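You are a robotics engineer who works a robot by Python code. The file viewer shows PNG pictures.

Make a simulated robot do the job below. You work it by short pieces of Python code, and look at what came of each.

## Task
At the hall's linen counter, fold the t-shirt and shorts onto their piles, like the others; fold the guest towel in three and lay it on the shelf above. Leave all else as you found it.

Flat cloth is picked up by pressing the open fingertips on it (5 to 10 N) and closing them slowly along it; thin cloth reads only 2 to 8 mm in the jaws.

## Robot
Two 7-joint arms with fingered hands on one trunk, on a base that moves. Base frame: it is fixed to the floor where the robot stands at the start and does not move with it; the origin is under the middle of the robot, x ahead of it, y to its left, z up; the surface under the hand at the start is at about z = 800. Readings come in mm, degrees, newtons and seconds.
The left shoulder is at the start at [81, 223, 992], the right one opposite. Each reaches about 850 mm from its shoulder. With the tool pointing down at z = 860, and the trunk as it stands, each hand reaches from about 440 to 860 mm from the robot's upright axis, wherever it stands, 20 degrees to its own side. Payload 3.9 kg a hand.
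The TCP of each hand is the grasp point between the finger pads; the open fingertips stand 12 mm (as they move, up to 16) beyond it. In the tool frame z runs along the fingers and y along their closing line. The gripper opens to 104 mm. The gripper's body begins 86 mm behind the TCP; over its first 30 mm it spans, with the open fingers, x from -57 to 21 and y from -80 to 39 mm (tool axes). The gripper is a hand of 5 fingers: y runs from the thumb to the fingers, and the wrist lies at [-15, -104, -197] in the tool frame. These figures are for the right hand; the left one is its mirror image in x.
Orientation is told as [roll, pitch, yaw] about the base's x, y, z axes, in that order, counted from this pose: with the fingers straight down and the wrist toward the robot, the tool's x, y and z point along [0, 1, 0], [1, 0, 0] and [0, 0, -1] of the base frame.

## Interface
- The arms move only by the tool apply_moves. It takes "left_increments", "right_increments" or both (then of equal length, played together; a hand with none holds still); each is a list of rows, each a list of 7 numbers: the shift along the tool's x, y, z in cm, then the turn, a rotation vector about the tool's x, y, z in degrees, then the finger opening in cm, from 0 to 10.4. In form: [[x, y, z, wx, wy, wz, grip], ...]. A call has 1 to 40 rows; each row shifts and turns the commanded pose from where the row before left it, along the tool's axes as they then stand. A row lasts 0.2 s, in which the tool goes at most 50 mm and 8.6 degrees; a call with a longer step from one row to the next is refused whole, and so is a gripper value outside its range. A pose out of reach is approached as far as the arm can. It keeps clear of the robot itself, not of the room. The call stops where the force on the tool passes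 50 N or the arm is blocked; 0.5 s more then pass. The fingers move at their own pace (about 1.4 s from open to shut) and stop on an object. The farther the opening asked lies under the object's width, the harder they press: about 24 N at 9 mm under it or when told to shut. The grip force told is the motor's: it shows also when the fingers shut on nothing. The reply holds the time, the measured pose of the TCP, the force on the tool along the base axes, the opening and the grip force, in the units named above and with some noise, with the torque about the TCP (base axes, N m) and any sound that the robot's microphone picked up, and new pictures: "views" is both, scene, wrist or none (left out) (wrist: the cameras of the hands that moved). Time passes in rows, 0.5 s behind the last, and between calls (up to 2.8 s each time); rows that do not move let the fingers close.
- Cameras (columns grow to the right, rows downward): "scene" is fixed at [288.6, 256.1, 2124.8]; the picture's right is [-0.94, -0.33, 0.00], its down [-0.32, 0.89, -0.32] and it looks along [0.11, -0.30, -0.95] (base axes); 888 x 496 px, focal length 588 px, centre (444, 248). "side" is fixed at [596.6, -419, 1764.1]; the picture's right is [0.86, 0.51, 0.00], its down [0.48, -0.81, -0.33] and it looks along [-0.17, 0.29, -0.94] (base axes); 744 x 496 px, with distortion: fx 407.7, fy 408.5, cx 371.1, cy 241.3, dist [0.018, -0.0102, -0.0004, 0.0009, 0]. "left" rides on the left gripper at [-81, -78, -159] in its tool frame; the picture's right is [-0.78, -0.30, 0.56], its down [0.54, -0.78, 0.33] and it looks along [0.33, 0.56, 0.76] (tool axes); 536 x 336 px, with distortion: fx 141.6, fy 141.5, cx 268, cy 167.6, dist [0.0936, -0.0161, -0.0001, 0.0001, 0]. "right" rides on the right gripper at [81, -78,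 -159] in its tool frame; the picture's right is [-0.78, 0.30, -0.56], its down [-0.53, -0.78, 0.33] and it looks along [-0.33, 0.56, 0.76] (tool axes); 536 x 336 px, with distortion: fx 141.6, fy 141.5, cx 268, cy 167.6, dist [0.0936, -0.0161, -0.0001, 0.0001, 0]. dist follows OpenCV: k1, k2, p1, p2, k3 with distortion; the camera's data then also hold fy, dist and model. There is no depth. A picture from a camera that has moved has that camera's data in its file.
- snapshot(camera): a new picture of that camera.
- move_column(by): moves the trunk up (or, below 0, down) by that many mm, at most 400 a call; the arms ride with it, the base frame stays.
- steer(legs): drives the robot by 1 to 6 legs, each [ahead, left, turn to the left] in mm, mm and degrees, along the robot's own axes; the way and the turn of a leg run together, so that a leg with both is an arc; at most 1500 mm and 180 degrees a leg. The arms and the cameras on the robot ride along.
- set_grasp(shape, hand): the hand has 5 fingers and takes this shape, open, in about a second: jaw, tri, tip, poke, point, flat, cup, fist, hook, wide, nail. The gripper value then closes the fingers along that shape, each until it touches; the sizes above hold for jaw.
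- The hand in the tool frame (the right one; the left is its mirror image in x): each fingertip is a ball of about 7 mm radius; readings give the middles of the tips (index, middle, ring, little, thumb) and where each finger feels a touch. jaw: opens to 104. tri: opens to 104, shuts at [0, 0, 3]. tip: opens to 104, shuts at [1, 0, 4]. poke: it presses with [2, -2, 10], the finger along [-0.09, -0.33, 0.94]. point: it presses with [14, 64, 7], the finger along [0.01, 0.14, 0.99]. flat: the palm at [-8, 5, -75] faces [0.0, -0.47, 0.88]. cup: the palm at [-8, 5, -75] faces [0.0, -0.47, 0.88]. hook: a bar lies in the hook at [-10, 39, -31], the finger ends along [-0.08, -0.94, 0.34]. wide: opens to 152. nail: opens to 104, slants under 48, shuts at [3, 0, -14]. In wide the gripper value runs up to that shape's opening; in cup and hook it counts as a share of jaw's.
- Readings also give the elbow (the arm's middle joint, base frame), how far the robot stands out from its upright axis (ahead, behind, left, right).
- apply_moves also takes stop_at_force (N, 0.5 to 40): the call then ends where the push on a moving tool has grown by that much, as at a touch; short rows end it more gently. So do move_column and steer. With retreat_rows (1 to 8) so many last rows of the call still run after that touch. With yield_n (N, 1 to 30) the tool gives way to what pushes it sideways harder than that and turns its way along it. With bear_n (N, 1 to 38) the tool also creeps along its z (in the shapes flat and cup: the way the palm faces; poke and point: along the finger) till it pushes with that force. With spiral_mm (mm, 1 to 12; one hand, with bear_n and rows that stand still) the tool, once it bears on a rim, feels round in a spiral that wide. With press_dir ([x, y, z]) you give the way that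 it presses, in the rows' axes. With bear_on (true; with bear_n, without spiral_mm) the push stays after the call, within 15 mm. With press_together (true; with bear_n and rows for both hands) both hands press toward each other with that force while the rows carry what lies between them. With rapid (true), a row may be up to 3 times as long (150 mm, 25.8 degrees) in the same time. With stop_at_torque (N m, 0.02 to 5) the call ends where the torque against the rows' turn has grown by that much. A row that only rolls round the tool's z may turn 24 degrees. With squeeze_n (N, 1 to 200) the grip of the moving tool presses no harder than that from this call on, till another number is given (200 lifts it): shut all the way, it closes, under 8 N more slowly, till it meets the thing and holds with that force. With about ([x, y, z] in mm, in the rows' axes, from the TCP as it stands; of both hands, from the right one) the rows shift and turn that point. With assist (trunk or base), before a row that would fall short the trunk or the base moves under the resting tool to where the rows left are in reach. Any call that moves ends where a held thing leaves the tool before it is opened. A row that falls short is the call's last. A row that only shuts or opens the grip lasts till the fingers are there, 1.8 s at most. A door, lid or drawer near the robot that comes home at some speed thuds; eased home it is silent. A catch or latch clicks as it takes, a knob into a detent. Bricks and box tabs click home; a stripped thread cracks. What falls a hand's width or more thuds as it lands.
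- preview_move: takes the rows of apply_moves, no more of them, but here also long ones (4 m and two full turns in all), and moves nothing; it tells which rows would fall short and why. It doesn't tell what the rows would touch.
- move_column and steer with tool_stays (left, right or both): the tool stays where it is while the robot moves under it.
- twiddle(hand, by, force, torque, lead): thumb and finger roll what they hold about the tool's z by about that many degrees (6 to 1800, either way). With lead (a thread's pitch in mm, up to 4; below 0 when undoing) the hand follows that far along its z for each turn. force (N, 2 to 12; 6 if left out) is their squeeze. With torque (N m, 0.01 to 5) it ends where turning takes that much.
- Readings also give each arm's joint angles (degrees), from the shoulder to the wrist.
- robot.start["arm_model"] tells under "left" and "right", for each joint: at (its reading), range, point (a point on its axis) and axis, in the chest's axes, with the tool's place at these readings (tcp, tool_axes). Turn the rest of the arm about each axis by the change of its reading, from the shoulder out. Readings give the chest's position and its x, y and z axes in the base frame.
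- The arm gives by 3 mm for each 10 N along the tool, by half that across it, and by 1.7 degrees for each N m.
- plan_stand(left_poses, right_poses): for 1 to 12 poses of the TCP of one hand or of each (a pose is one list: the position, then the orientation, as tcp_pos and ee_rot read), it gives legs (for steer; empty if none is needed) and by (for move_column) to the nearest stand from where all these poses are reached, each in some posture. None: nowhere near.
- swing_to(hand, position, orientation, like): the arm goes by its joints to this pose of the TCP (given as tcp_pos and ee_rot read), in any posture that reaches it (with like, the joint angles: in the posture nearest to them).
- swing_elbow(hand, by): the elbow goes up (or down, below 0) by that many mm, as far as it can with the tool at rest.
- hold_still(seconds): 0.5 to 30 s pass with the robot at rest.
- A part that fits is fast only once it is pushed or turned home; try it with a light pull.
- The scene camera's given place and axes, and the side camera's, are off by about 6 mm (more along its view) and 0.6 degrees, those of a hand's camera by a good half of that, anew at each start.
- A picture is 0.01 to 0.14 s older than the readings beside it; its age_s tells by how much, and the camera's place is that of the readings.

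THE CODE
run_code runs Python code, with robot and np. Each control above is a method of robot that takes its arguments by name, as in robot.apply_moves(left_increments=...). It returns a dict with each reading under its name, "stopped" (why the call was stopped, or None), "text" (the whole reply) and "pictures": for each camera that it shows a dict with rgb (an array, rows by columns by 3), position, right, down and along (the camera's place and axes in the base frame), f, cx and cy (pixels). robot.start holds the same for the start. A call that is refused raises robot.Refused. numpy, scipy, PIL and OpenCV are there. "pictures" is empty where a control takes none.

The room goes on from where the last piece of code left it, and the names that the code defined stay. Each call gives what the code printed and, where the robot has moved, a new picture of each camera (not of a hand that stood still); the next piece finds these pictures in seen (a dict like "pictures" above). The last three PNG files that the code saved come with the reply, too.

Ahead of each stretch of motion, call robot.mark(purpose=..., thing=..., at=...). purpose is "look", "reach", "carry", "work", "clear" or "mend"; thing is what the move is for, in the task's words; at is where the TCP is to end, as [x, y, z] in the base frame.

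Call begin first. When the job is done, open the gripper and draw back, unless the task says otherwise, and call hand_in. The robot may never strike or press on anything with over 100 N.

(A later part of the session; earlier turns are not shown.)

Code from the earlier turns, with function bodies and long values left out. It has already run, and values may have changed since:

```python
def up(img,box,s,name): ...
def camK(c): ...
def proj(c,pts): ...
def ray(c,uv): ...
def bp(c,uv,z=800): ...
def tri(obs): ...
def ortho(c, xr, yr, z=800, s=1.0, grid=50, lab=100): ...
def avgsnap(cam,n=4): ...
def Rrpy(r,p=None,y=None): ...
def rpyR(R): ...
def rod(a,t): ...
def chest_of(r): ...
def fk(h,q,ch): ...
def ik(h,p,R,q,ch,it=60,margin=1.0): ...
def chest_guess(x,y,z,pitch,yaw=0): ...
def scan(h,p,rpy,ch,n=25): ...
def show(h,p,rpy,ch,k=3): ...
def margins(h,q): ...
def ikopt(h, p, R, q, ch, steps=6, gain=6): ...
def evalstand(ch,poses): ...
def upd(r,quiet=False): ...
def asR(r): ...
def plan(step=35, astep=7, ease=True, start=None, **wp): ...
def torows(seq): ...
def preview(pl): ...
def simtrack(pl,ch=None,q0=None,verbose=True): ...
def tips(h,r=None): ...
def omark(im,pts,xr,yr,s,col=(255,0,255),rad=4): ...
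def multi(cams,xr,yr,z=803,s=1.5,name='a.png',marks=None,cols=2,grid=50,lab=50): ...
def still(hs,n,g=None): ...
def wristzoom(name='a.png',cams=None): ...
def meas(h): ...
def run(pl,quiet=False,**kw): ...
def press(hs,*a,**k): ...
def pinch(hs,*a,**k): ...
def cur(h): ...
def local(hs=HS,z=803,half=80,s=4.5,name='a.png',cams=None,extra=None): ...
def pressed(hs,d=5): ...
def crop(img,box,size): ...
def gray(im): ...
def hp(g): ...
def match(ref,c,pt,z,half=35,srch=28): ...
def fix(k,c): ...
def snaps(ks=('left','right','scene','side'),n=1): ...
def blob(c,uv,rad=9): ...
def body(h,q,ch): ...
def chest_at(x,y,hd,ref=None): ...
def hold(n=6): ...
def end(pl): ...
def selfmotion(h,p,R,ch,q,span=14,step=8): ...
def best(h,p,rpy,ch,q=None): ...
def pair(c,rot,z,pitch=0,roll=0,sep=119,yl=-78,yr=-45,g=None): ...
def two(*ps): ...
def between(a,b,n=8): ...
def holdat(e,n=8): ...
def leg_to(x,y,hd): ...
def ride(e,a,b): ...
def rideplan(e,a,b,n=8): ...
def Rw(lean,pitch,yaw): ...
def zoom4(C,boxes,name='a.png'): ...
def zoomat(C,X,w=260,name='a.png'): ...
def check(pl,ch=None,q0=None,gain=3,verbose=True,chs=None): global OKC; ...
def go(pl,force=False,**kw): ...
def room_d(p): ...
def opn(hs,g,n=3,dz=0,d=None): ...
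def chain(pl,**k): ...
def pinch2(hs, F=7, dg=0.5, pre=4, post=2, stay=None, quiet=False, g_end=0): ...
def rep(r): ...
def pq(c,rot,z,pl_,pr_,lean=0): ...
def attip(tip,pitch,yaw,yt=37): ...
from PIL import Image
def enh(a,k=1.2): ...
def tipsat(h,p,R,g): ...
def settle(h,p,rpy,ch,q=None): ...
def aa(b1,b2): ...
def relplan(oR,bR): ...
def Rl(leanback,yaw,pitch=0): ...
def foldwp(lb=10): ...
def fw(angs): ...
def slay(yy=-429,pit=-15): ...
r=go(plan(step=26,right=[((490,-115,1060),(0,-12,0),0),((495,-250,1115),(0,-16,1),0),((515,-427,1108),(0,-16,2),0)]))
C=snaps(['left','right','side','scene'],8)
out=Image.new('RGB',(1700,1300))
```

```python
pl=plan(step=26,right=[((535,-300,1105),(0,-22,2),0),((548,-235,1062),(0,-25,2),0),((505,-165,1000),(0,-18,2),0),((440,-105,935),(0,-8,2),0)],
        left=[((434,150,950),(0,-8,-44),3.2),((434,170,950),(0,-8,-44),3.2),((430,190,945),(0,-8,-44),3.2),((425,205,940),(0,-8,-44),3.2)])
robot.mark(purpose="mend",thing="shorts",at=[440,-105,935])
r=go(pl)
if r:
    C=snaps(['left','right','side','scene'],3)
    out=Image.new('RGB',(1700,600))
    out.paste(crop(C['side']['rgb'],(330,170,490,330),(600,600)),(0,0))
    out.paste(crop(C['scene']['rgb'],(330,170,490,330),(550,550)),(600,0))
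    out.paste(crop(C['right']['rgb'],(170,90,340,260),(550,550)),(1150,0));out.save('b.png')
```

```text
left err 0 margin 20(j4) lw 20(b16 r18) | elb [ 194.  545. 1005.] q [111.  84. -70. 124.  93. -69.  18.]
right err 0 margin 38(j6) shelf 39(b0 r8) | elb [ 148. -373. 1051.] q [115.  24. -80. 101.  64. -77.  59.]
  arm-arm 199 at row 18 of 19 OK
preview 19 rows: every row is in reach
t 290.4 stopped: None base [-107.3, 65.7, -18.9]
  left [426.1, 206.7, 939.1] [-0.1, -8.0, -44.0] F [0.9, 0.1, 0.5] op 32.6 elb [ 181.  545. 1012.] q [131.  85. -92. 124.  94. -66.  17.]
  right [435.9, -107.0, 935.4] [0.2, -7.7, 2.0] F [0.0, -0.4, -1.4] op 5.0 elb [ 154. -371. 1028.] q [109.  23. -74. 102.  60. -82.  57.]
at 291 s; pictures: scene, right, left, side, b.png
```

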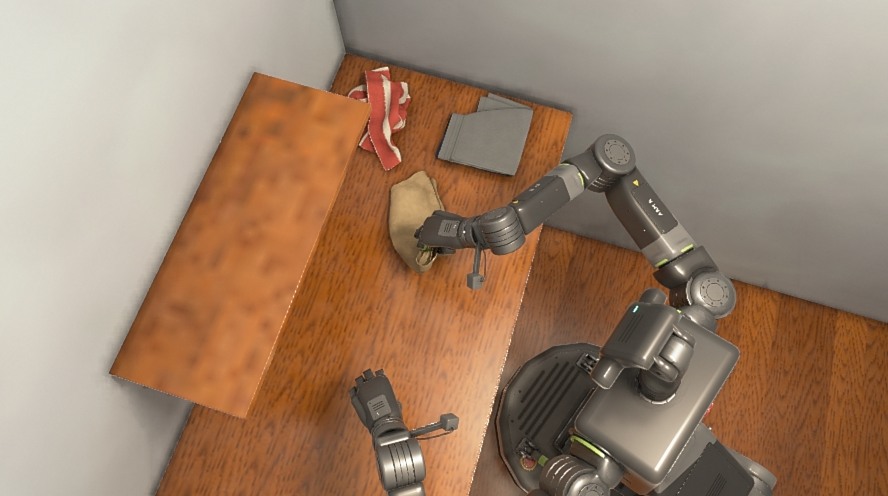

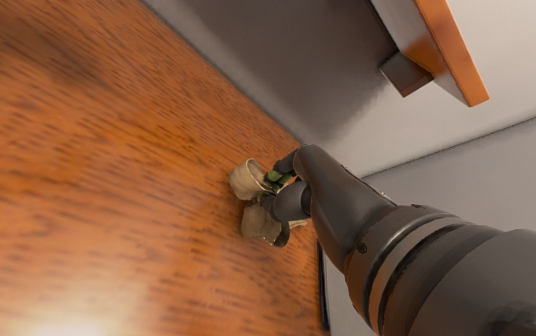

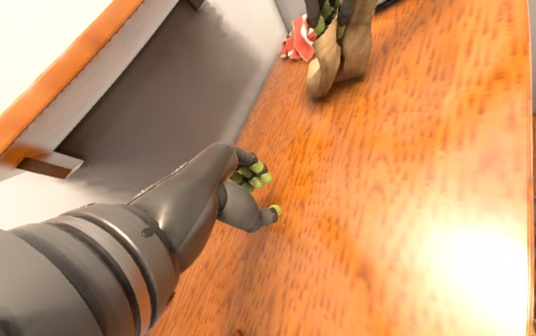

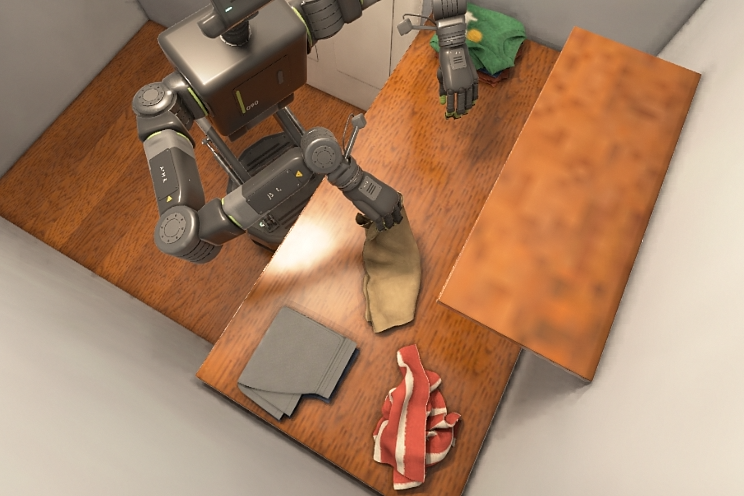

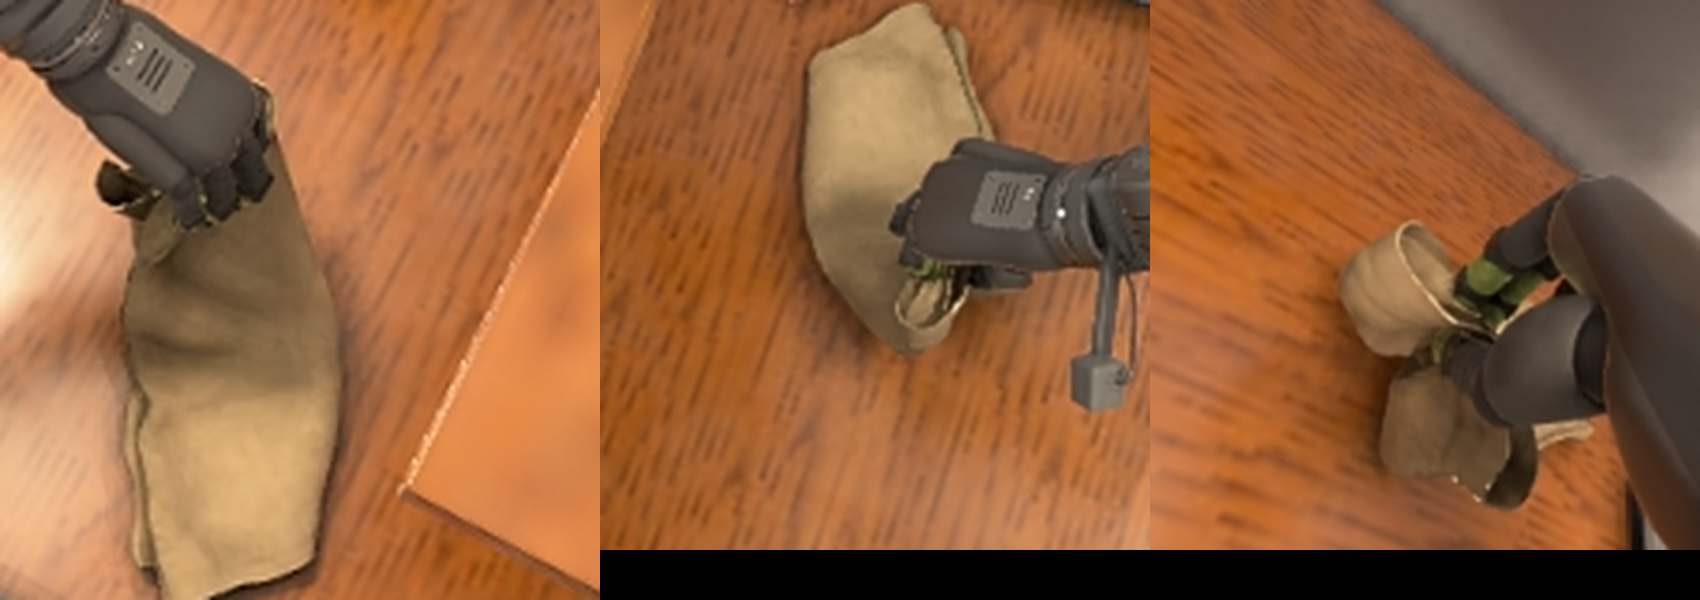

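```python
C=snaps(['left','side','scene'],6)
multi([C['side'],C['scene']],(360,640),(-360,-20),z=812,s=2.2,cols=2,grid=50,lab=50)
crop(C['left']['rgb'],(280,0,400,110),(720,660)).save('b.png')
```

```text
at 291 s; pictures: a.png, b.png
```

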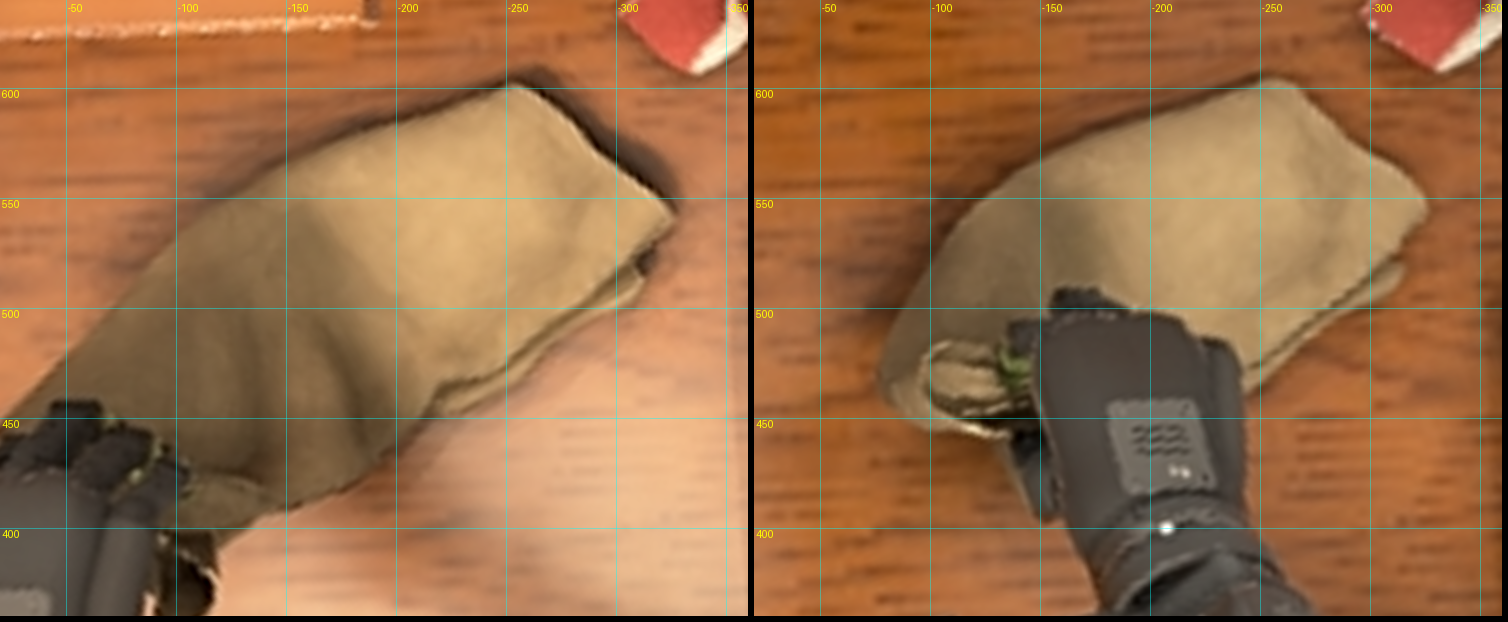

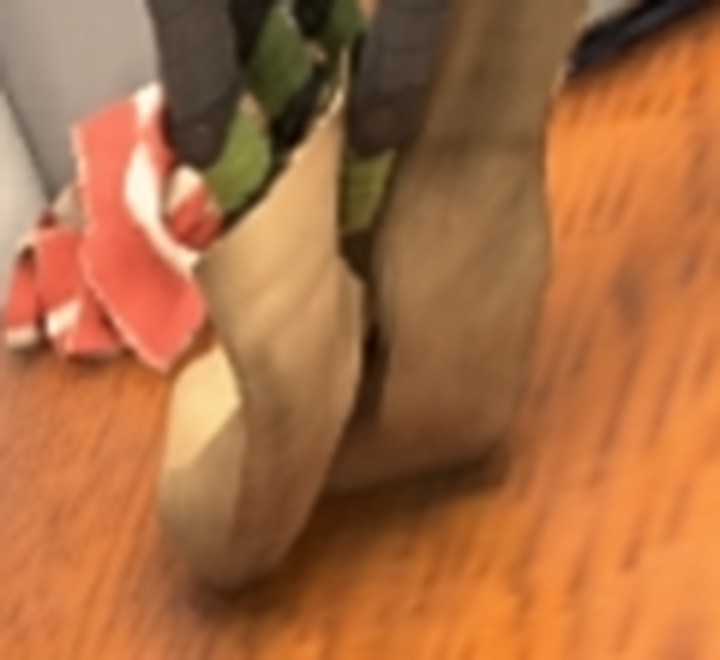

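```python
pl=plan(step=24,right=[((470,-170,1010),Rw(8,-10,2),0),((490,-225,1110),Rw(17,-12,2),0)])
robot.mark(purpose="mend",thing="shorts",at=[490,-225,1110])
r=go(pl)
if r:
    robot.hold_still(seconds=0.5)
    C=snaps(['left','right','side','scene'],4)
    out=Image.new('RGB',(1700,1150))
    out.paste(crop(C['side']['rgb'],(330,190,490,350),(600,600)),(0,0))
    out.paste(crop(C['scene']['rgb'],(350,110,510,270),(550,550)),(600,0))
    out.paste(crop(C['left']['rgb'],(260,0,400,140),(550,550)),(1150,0))
    out.paste(crop(C['right']['rgb'],(110,120,330,300),(672,550)),(0,600));out.crop((0,0,1700,1150)).save('b.png')
```

```text
right err 0 margin 34(j6)  | elb [ 118. -391. 1095.] q [122.  28. -67.  69.  86. -74.  32.]
  arm-arm 210 at row 0 of 12 OK
preview 12 rows: every row is in reach
t 294.0 stopped: None base [-107.3, 65.7, -18.9]
  left [426.2, 206.5, 939.1] [-0.1, -8.0, -44.0] F [-0.6, -0.1, -0.7] op 32.6 elb [ 181.  545. 1012.] q [130.  85. -92. 124.  94. -66.  17.]
  right [491.9, -222.5, 1109.6] [17.4, -12.3, -1.4] F [-0.2, -0.7, -1.2] op 5.1 elb [ 132. -386. 1075.] q [117.  26. -58.  70.  79. -78.  31.]
at 297 s; pictures: scene, right, side, b.png
```

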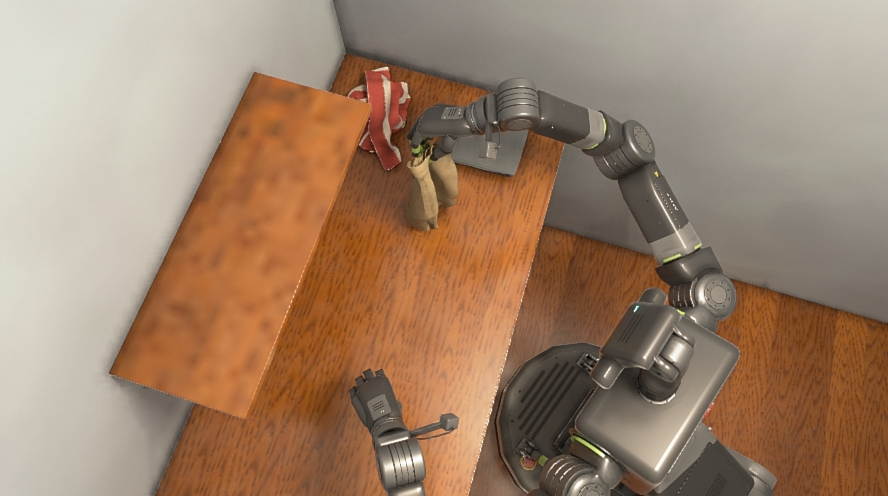

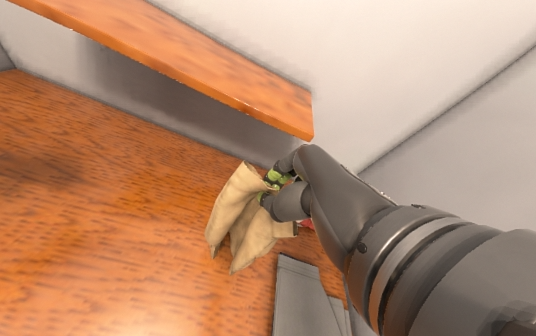

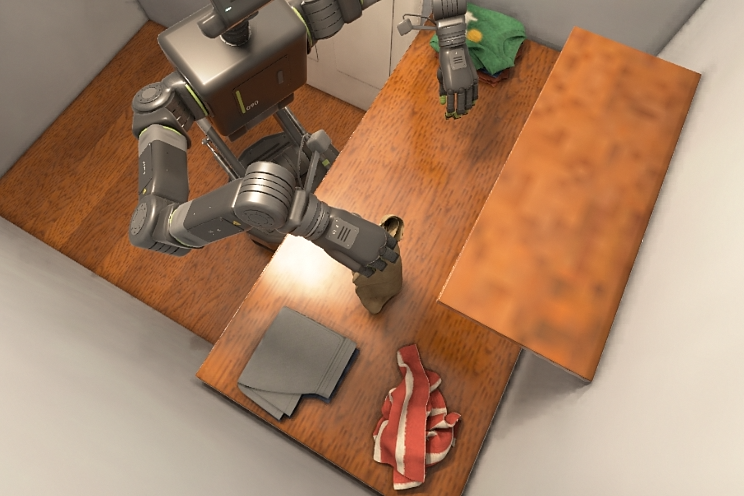

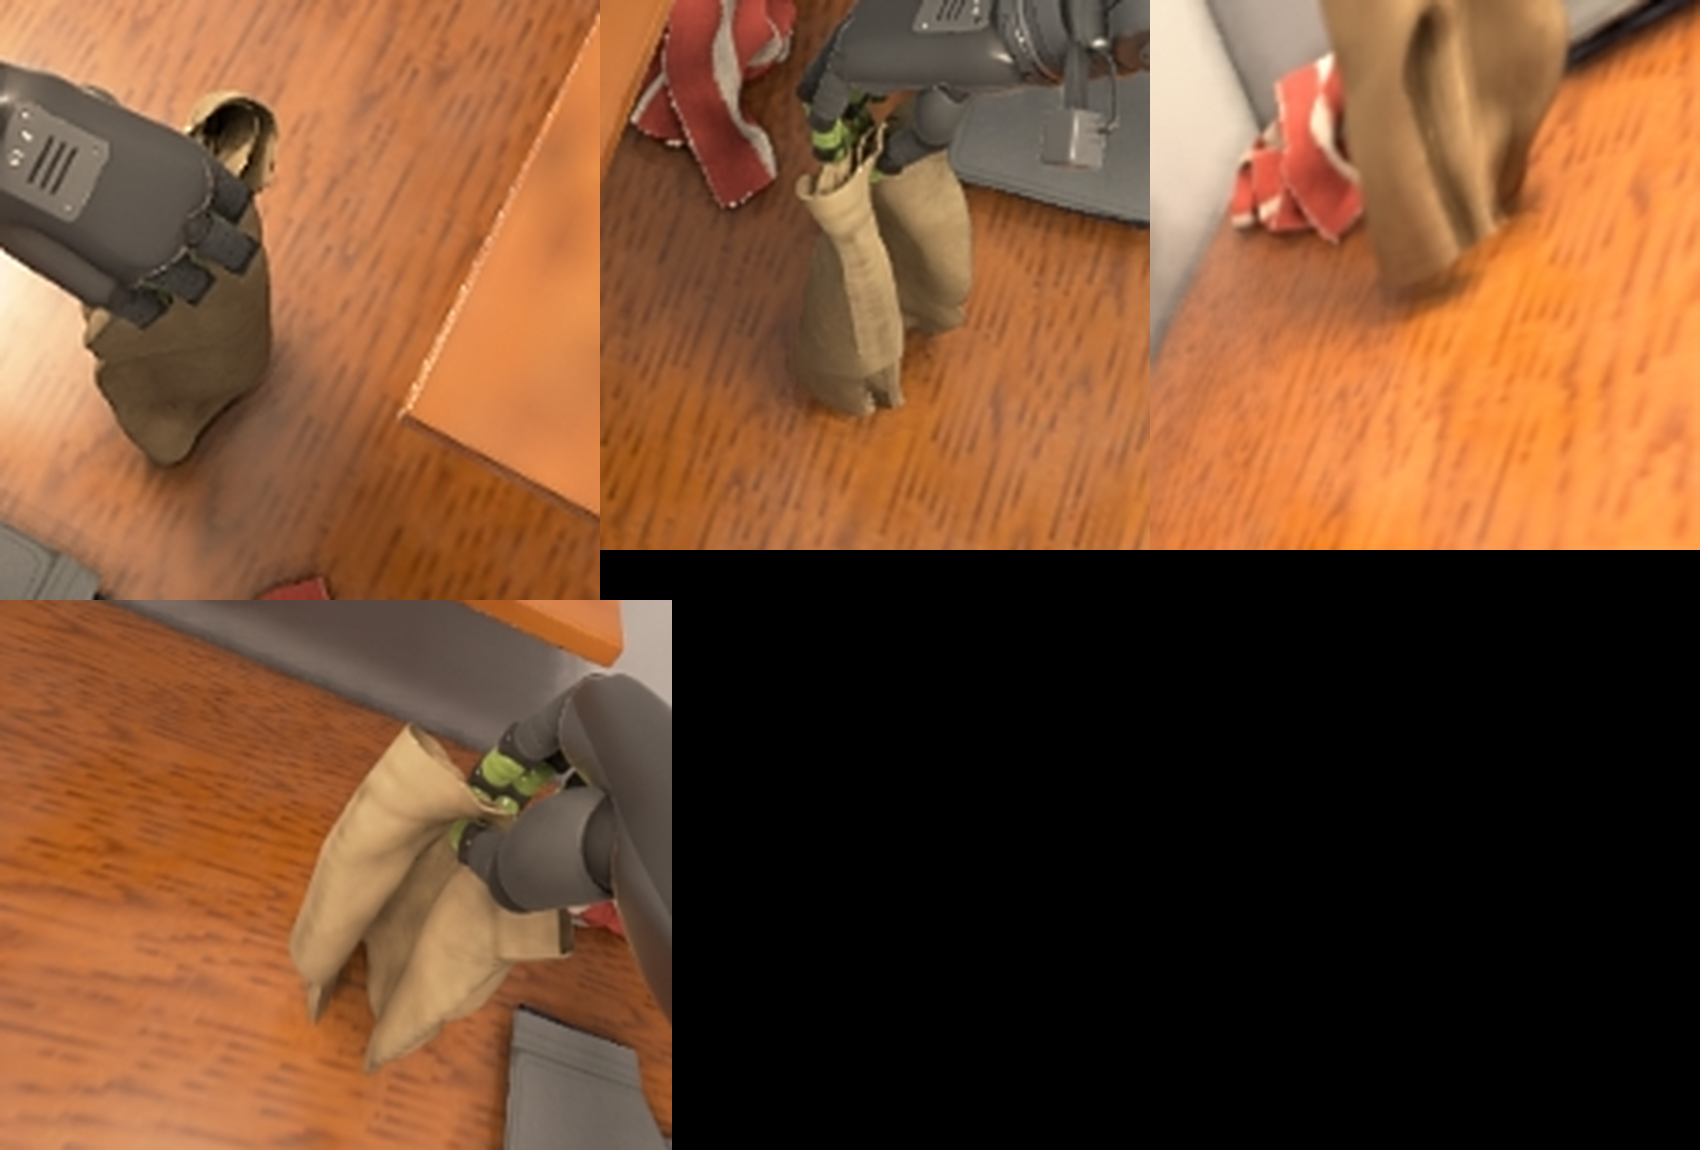

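```python
plA=plan(step=26,right=[((400,-340,1130),Rw(10,-10,8),0),((340,-422,1120),Rw(5,-10,12),0),((440,-424,1020),Rw(3,-15,8),0),((530,-424,930),Rw(0,-18,4),0),((585,-424,885),Rw(0,-22,2),0)])
Q=check(plA);preview(plA)
plB=plan(start=end(plA),right=[((610,-424,960),Rw(0,-25,2),0),((470,-424,965),Rw(0,-15,2),0),((290,-424,995),Rw(0,0,2),0),((335,-424,950),Rw(0,-5,2),0),((470,-424,850),Rw(0,-10,2),0)])
check(plB,q0=Q)
```

```text
right err 0 margin 27(j6)  | elb [ 118. -411.  978.] q [ 99.  32. -70.  50.  81. -42.  -7.]
  arm-arm 330 at row 10 of 25 OK
preview 25 rows: every row is in reach
right err 0 margin 30(j6) rw 45(b16 r14) | elb [  35. -466.  977.] q [ 98.  50. -74.  78.  78. -53.   8.]
  arm-arm 330 at row 12 of 21 OK
at 297 s; pictures: scene, side
```

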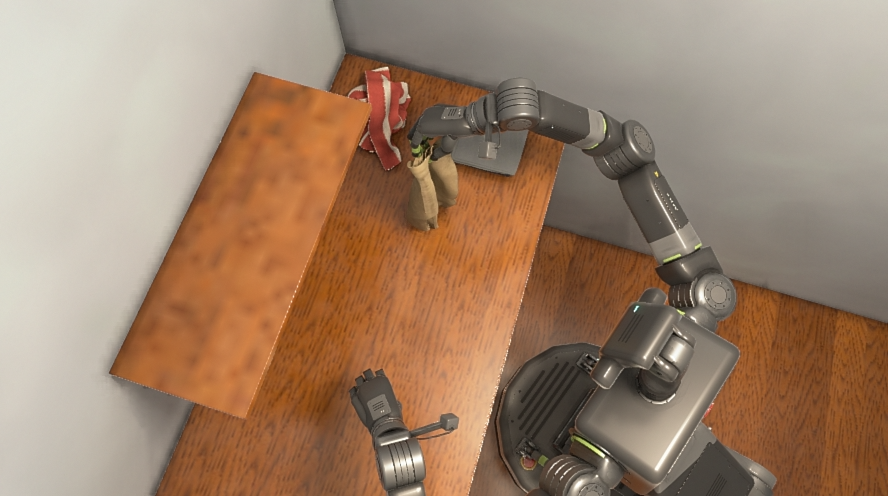

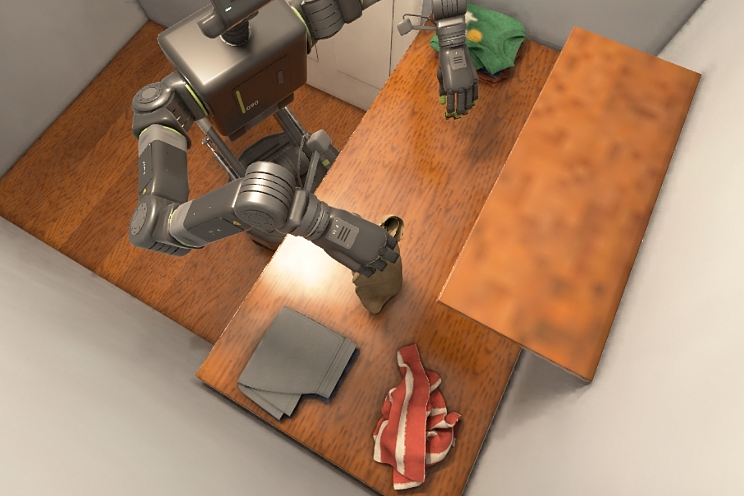

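```python
plA=plan(step=26,right=[((410,-350,1130),Rw(8,-10,6),0),((350,-462,1120),Rw(0,-10,8),0),((440,-452,1020),Rw(0,-15,6),0),((530,-434,930),Rw(0,-18,3),0),((585,-424,888),Rw(0,-22,2),0)])
robot.mark(purpose="carry",thing="shorts",at=[585,-424,888])
r=go(plA)
if r:
    C=snaps(['left','right','side','scene'],4)
    multi([C['side'],C['scene'],C['right']],(280,680),(-620,-300),z=828,s=1.7,cols=3,grid=50,lab=50)
```

```text
right err 0 margin 27(j6) rw 37(b12 r11) | elb [ 118. -411.  980.] q [100.  32. -70.  50.  82. -42.  -7.]
  arm-arm 330 at row 11 of 26 OK
preview 26 rows: every row is in reach
t 302.4 stopped: None base [-107.3, 65.7, -18.9]
  left [426.6, 205.8, 939.8] [-0.1, -8.0, -44.0] F [0.8, 0.3, 0.9] op 32.6 elb [ 181.  545. 1012.] q [130.  85. -92. 124.  94. -66.  17.]
  right [583.3, -426.2, 888.5] [0.0, -21.8, 2.0] F [-0.4, 0.5, 0.7] op 5.2 elb [ 119. -406.  964.] q [ 96.  31. -60.  50.  75. -46.  -8.]
at 303 s; pictures: scene, right, side, a.png
```

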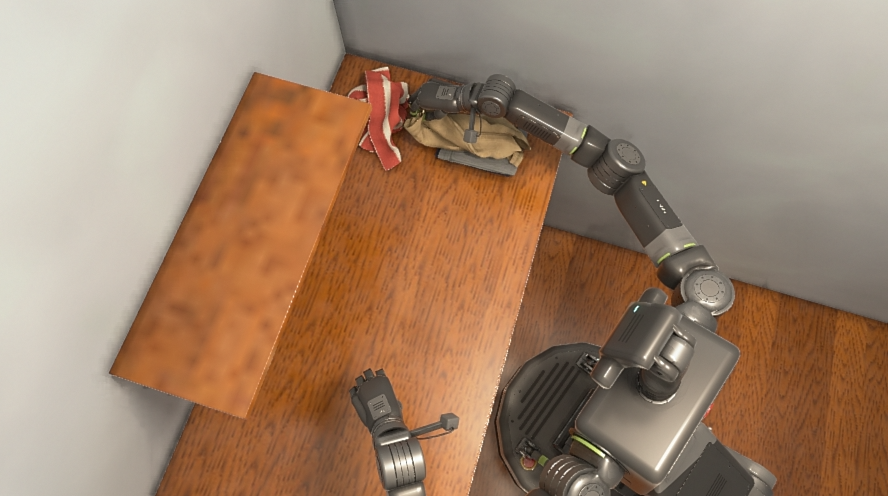

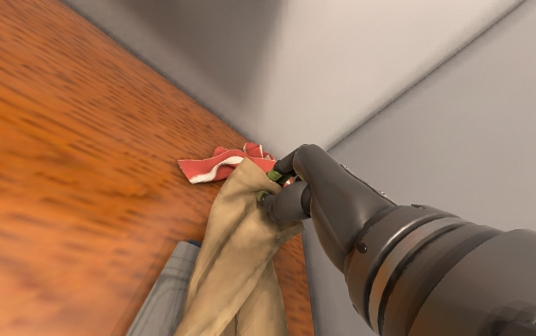

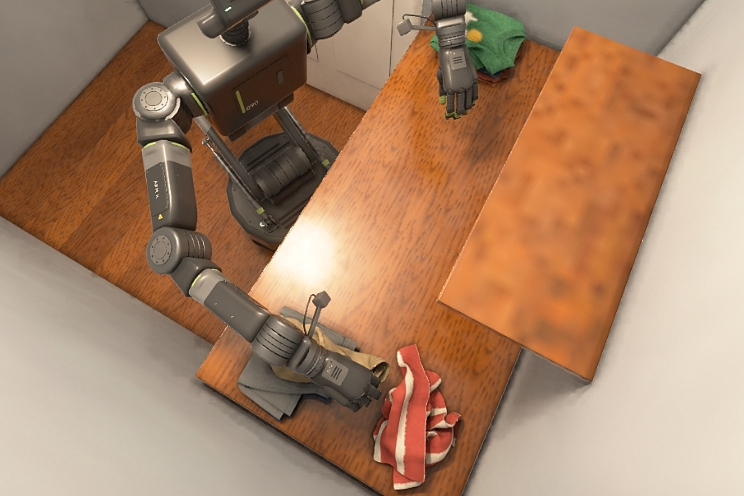

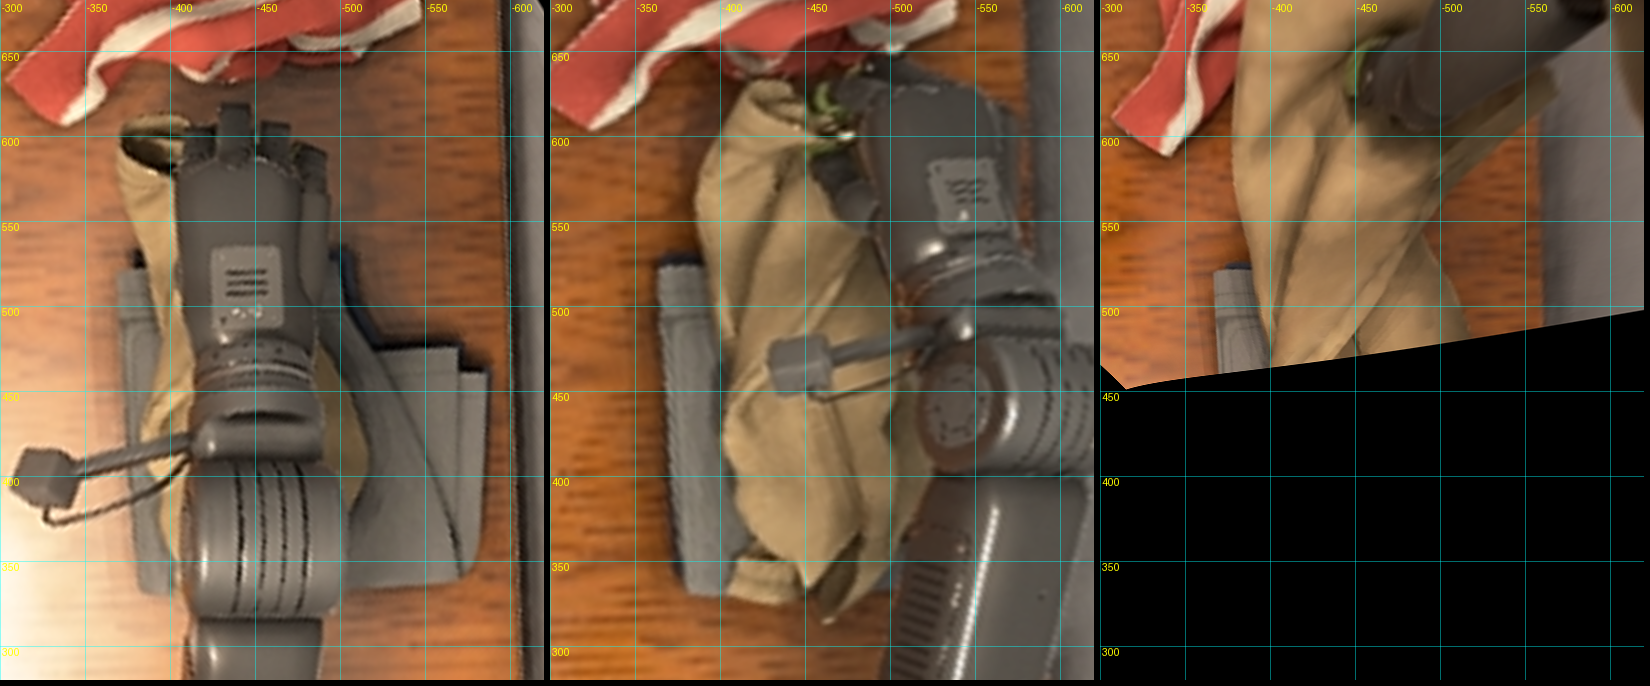

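```python
C=snaps(['left','right','side','scene'],8)
out=Image.new('RGB',(1700,1150))
out.paste(crop(C['scene']['rgb'],(400,90,540,180),(1000,643)),(0,0))
out.paste(crop(C['right']['rgb'],(160,150,320,336),(650,756)),(1020,0))
out.paste(crop(C['left']['rgb'],(310,0,450,70),(1000,500)),(0,650));out.save('b.png')
```

```text
at 303 s; pictures: b.png
```

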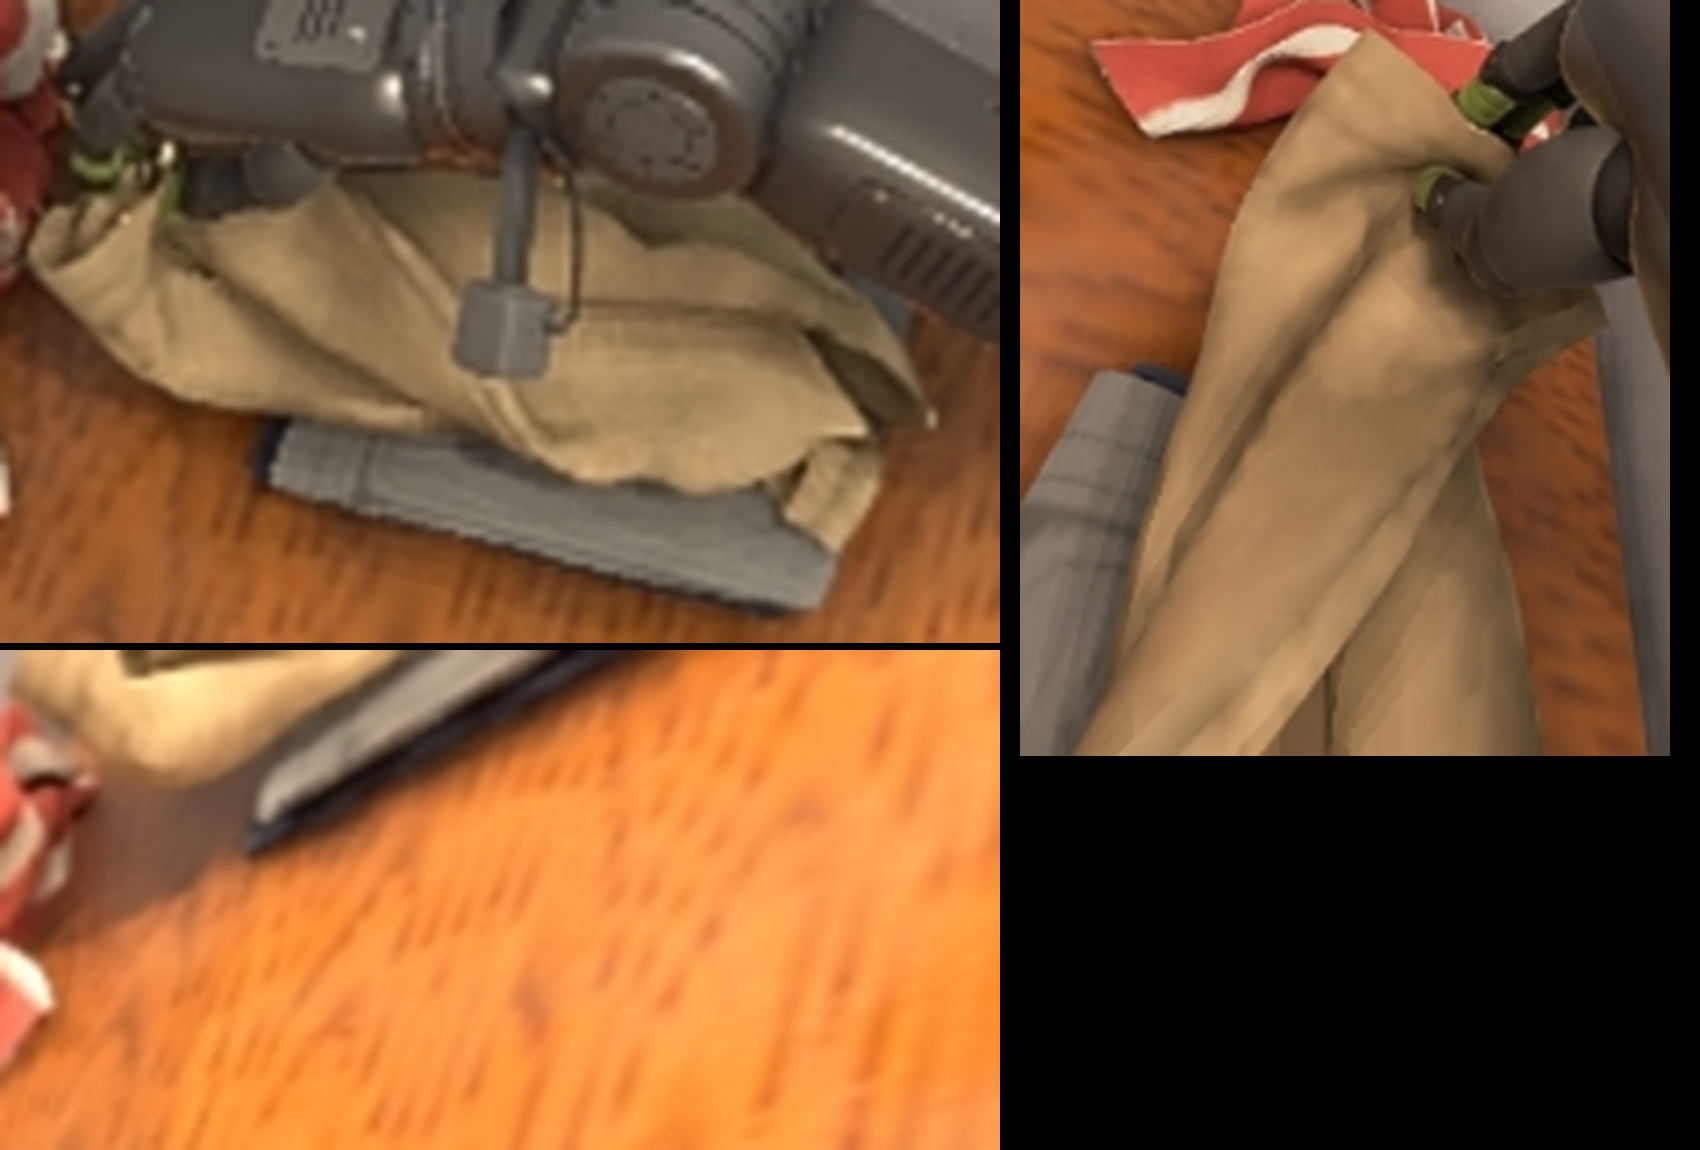

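```python
pl=plan(step=28,right=[((540,-420,990),Rw(0,-18,2),0),((490,-370,1125),Rw(0,-14,8),0),((500,-150,1120),Rw(0,-16,28),0),((520,0,1095),Rw(0,-20,42),0)])
robot.mark(purpose="mend",thing="shorts",at=[520,0,1095])
r=go(pl)
if r:
    C=snaps(['left','right','side','scene'],4)
    out=Image.new('RGB',(1700,1150))
    out.paste(crop(C['side']['rgb'],(380,110,540,270),(600,600)),(0,0))
    out.paste(crop(C['scene']['rgb'],(310,200,470,360),(550,550)),(600,0))
    out.paste(crop(C['right']['rgb'],(130,130,330,330),(550,550)),(1150,0))
    out.paste(crop(C['left']['rgb'],(200,0,480,180),(855,550)),(0,600));out.save('b.png')
```

```text
right err 0 margin 27(j2) shelf 28(b1 r24) | elb [ 191. -275. 1096.] q [120.   4. -66.  59.  94. -62.  -2.]
  arm-arm 196 at row 24 of 25 OK
preview 25 rows: every row is in reach
t 308.2 stopped: None base [-107.3, 65.7, -18.9]
  left [426.1, 205.6, 938.9] [-0.1, -8.0, -44.0] F [0.8, 0.9, 0.0] op 32.6 elb [ 181.  545. 1012.] q [130.  85. -92. 124.  94. -66.  17.]
  right [521.6, -0.5, 1093.4] [-0.2, -20.2, 41.8] F [0.5, -0.9, -1.3] op 4.8 elb [ 206. -268. 1074.] q [116.   2. -57.  59.  84. -67.  -2.]
at 309 s; pictures: scene, right, side, b.png
```

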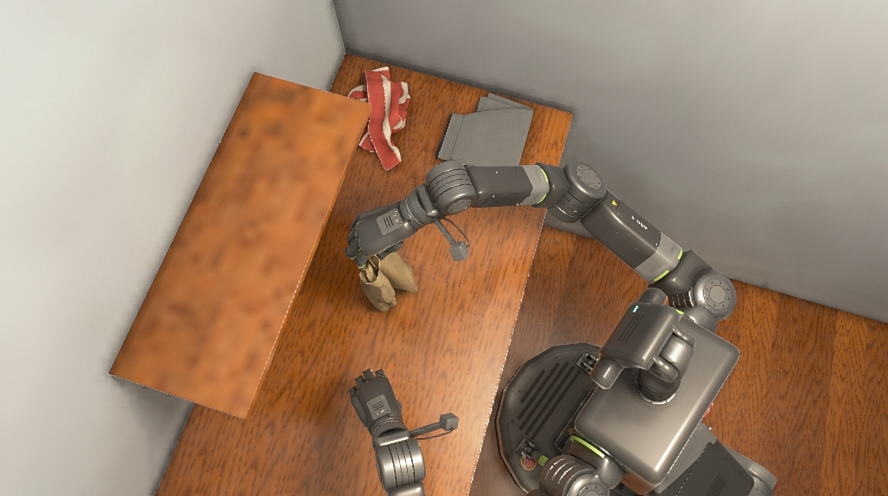

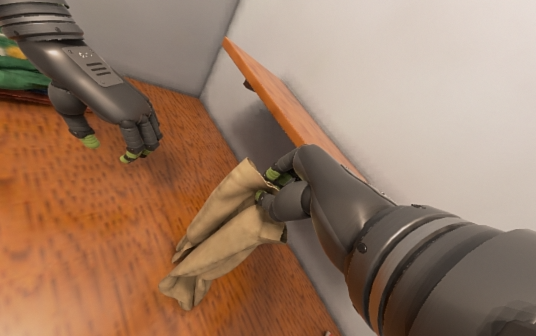

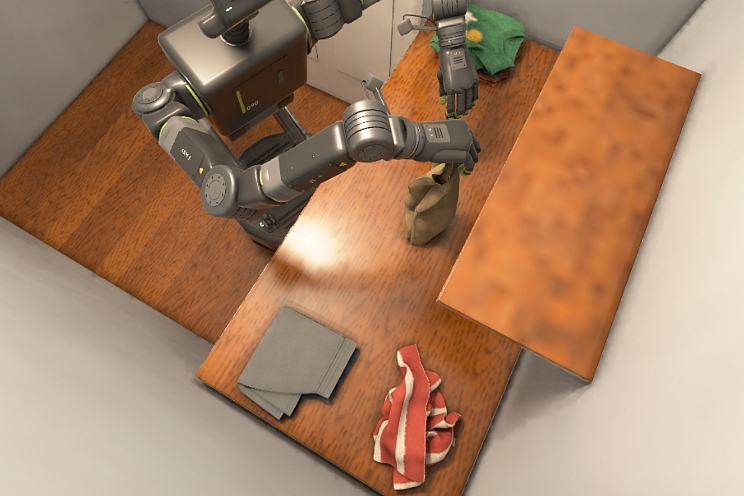

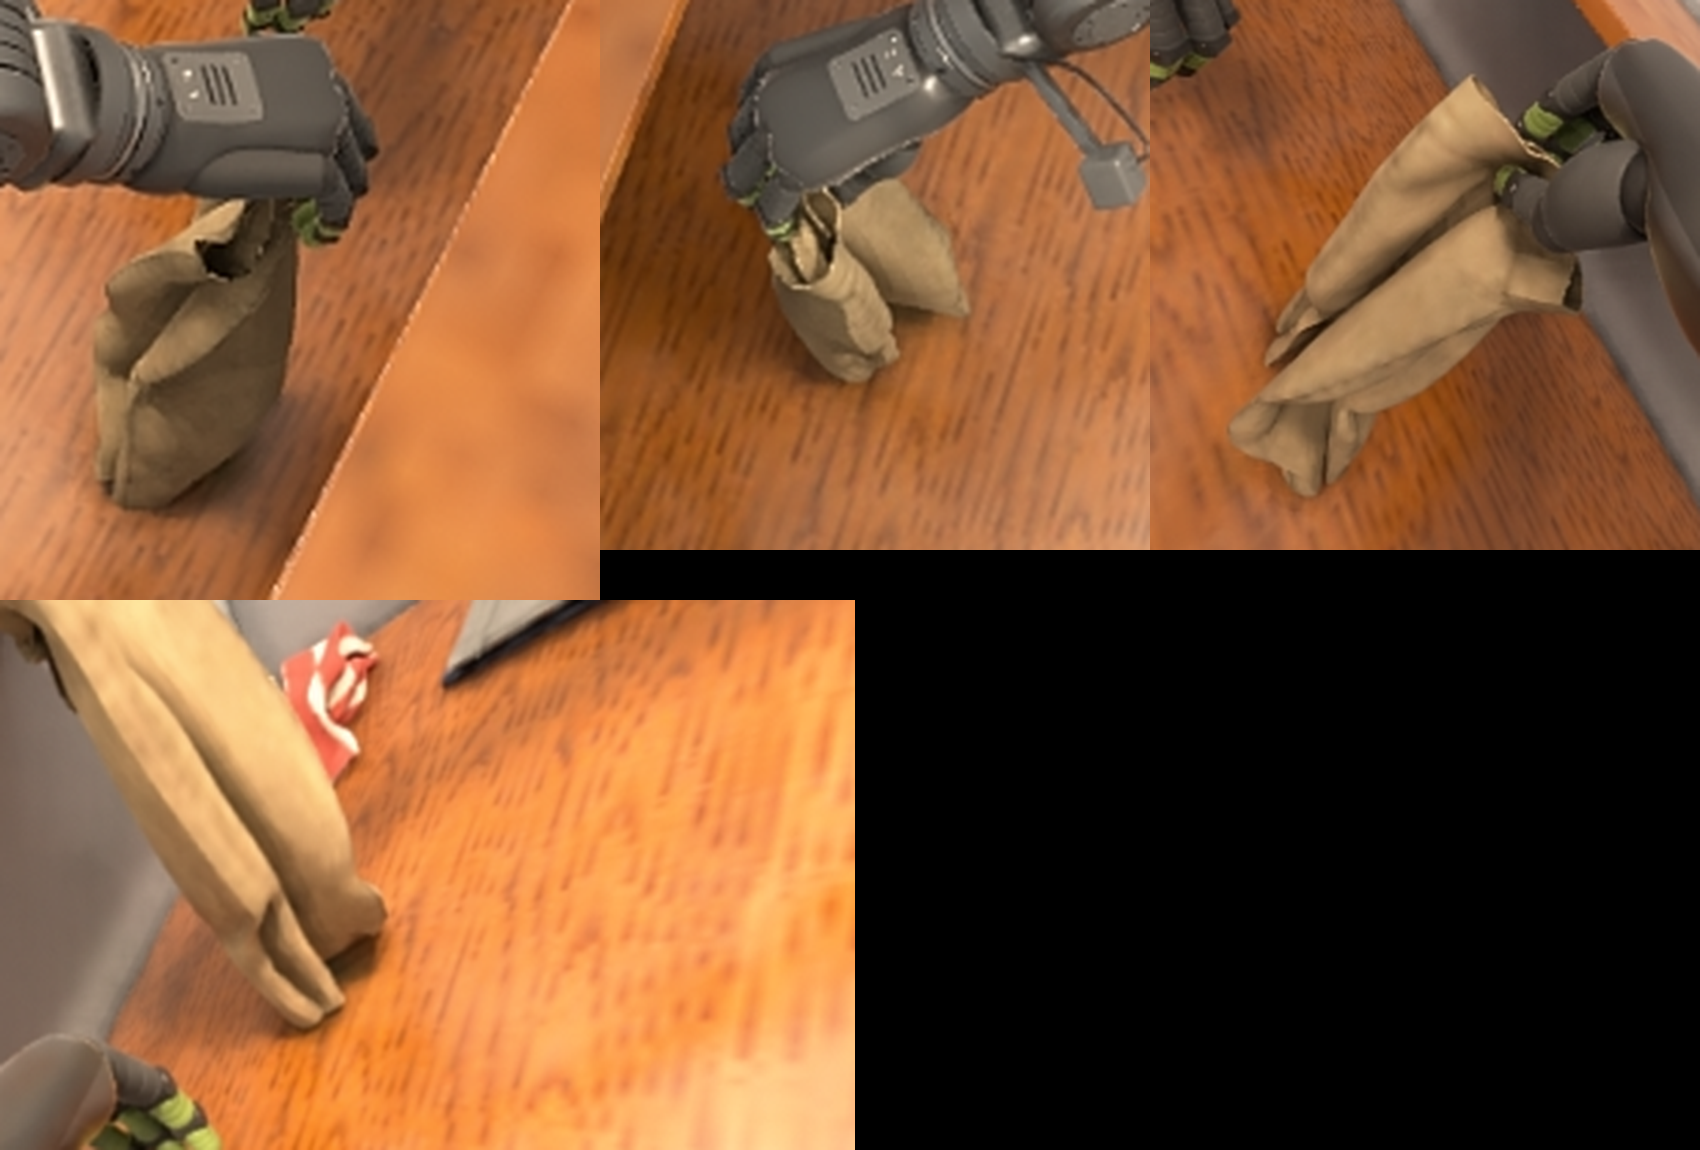

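```python
pl=plan(step=24,right=[((515,5,1062),Rw(0,-20,42),0),((435,18,1000),Rw(0,-14,42),0),((345,30,930),Rw(0,-6,42),0)])
robot.mark(purpose="mend",thing="shorts",at=[345,30,930])
r=go(pl)
if r:
    C=snaps(['left','right','side','scene'],4)
    multi([C['side'],C['scene'],C['left']],(300,660),(-170,130),z=815,s=1.8,cols=3,grid=50,lab=50)
```

```text
right err 0 margin 26(j2) shelf 28(b1 r0) | elb [ 169. -345. 1050.] q [113.  18. -77. 109.  79. -66.  36.]
  arm-arm 112 at row 9 of 13 OK
preview 13 rows: every row is in reach
t 311.7 stopped: None base [-107.3, 65.7, -18.9]
  left [425.8, 205.6, 939.1] [-0.1, -8.0, -44.0] F [-0.3, -0.3, -0.5] op 32.6 elb [ 186.  547. 1014.] q [131.  85. -92. 124.  94. -66.  17.]
  right [342.0, 29.1, 930.2] [0.2, -6.0, 42.2] F [0.3, -0.2, -1.1] op 4.7 elb [ 177. -339. 1011.] q [105.  15. -68. 110.  75. -74.  34.]
at 312 s; pictures: scene, right, side, a.png
```

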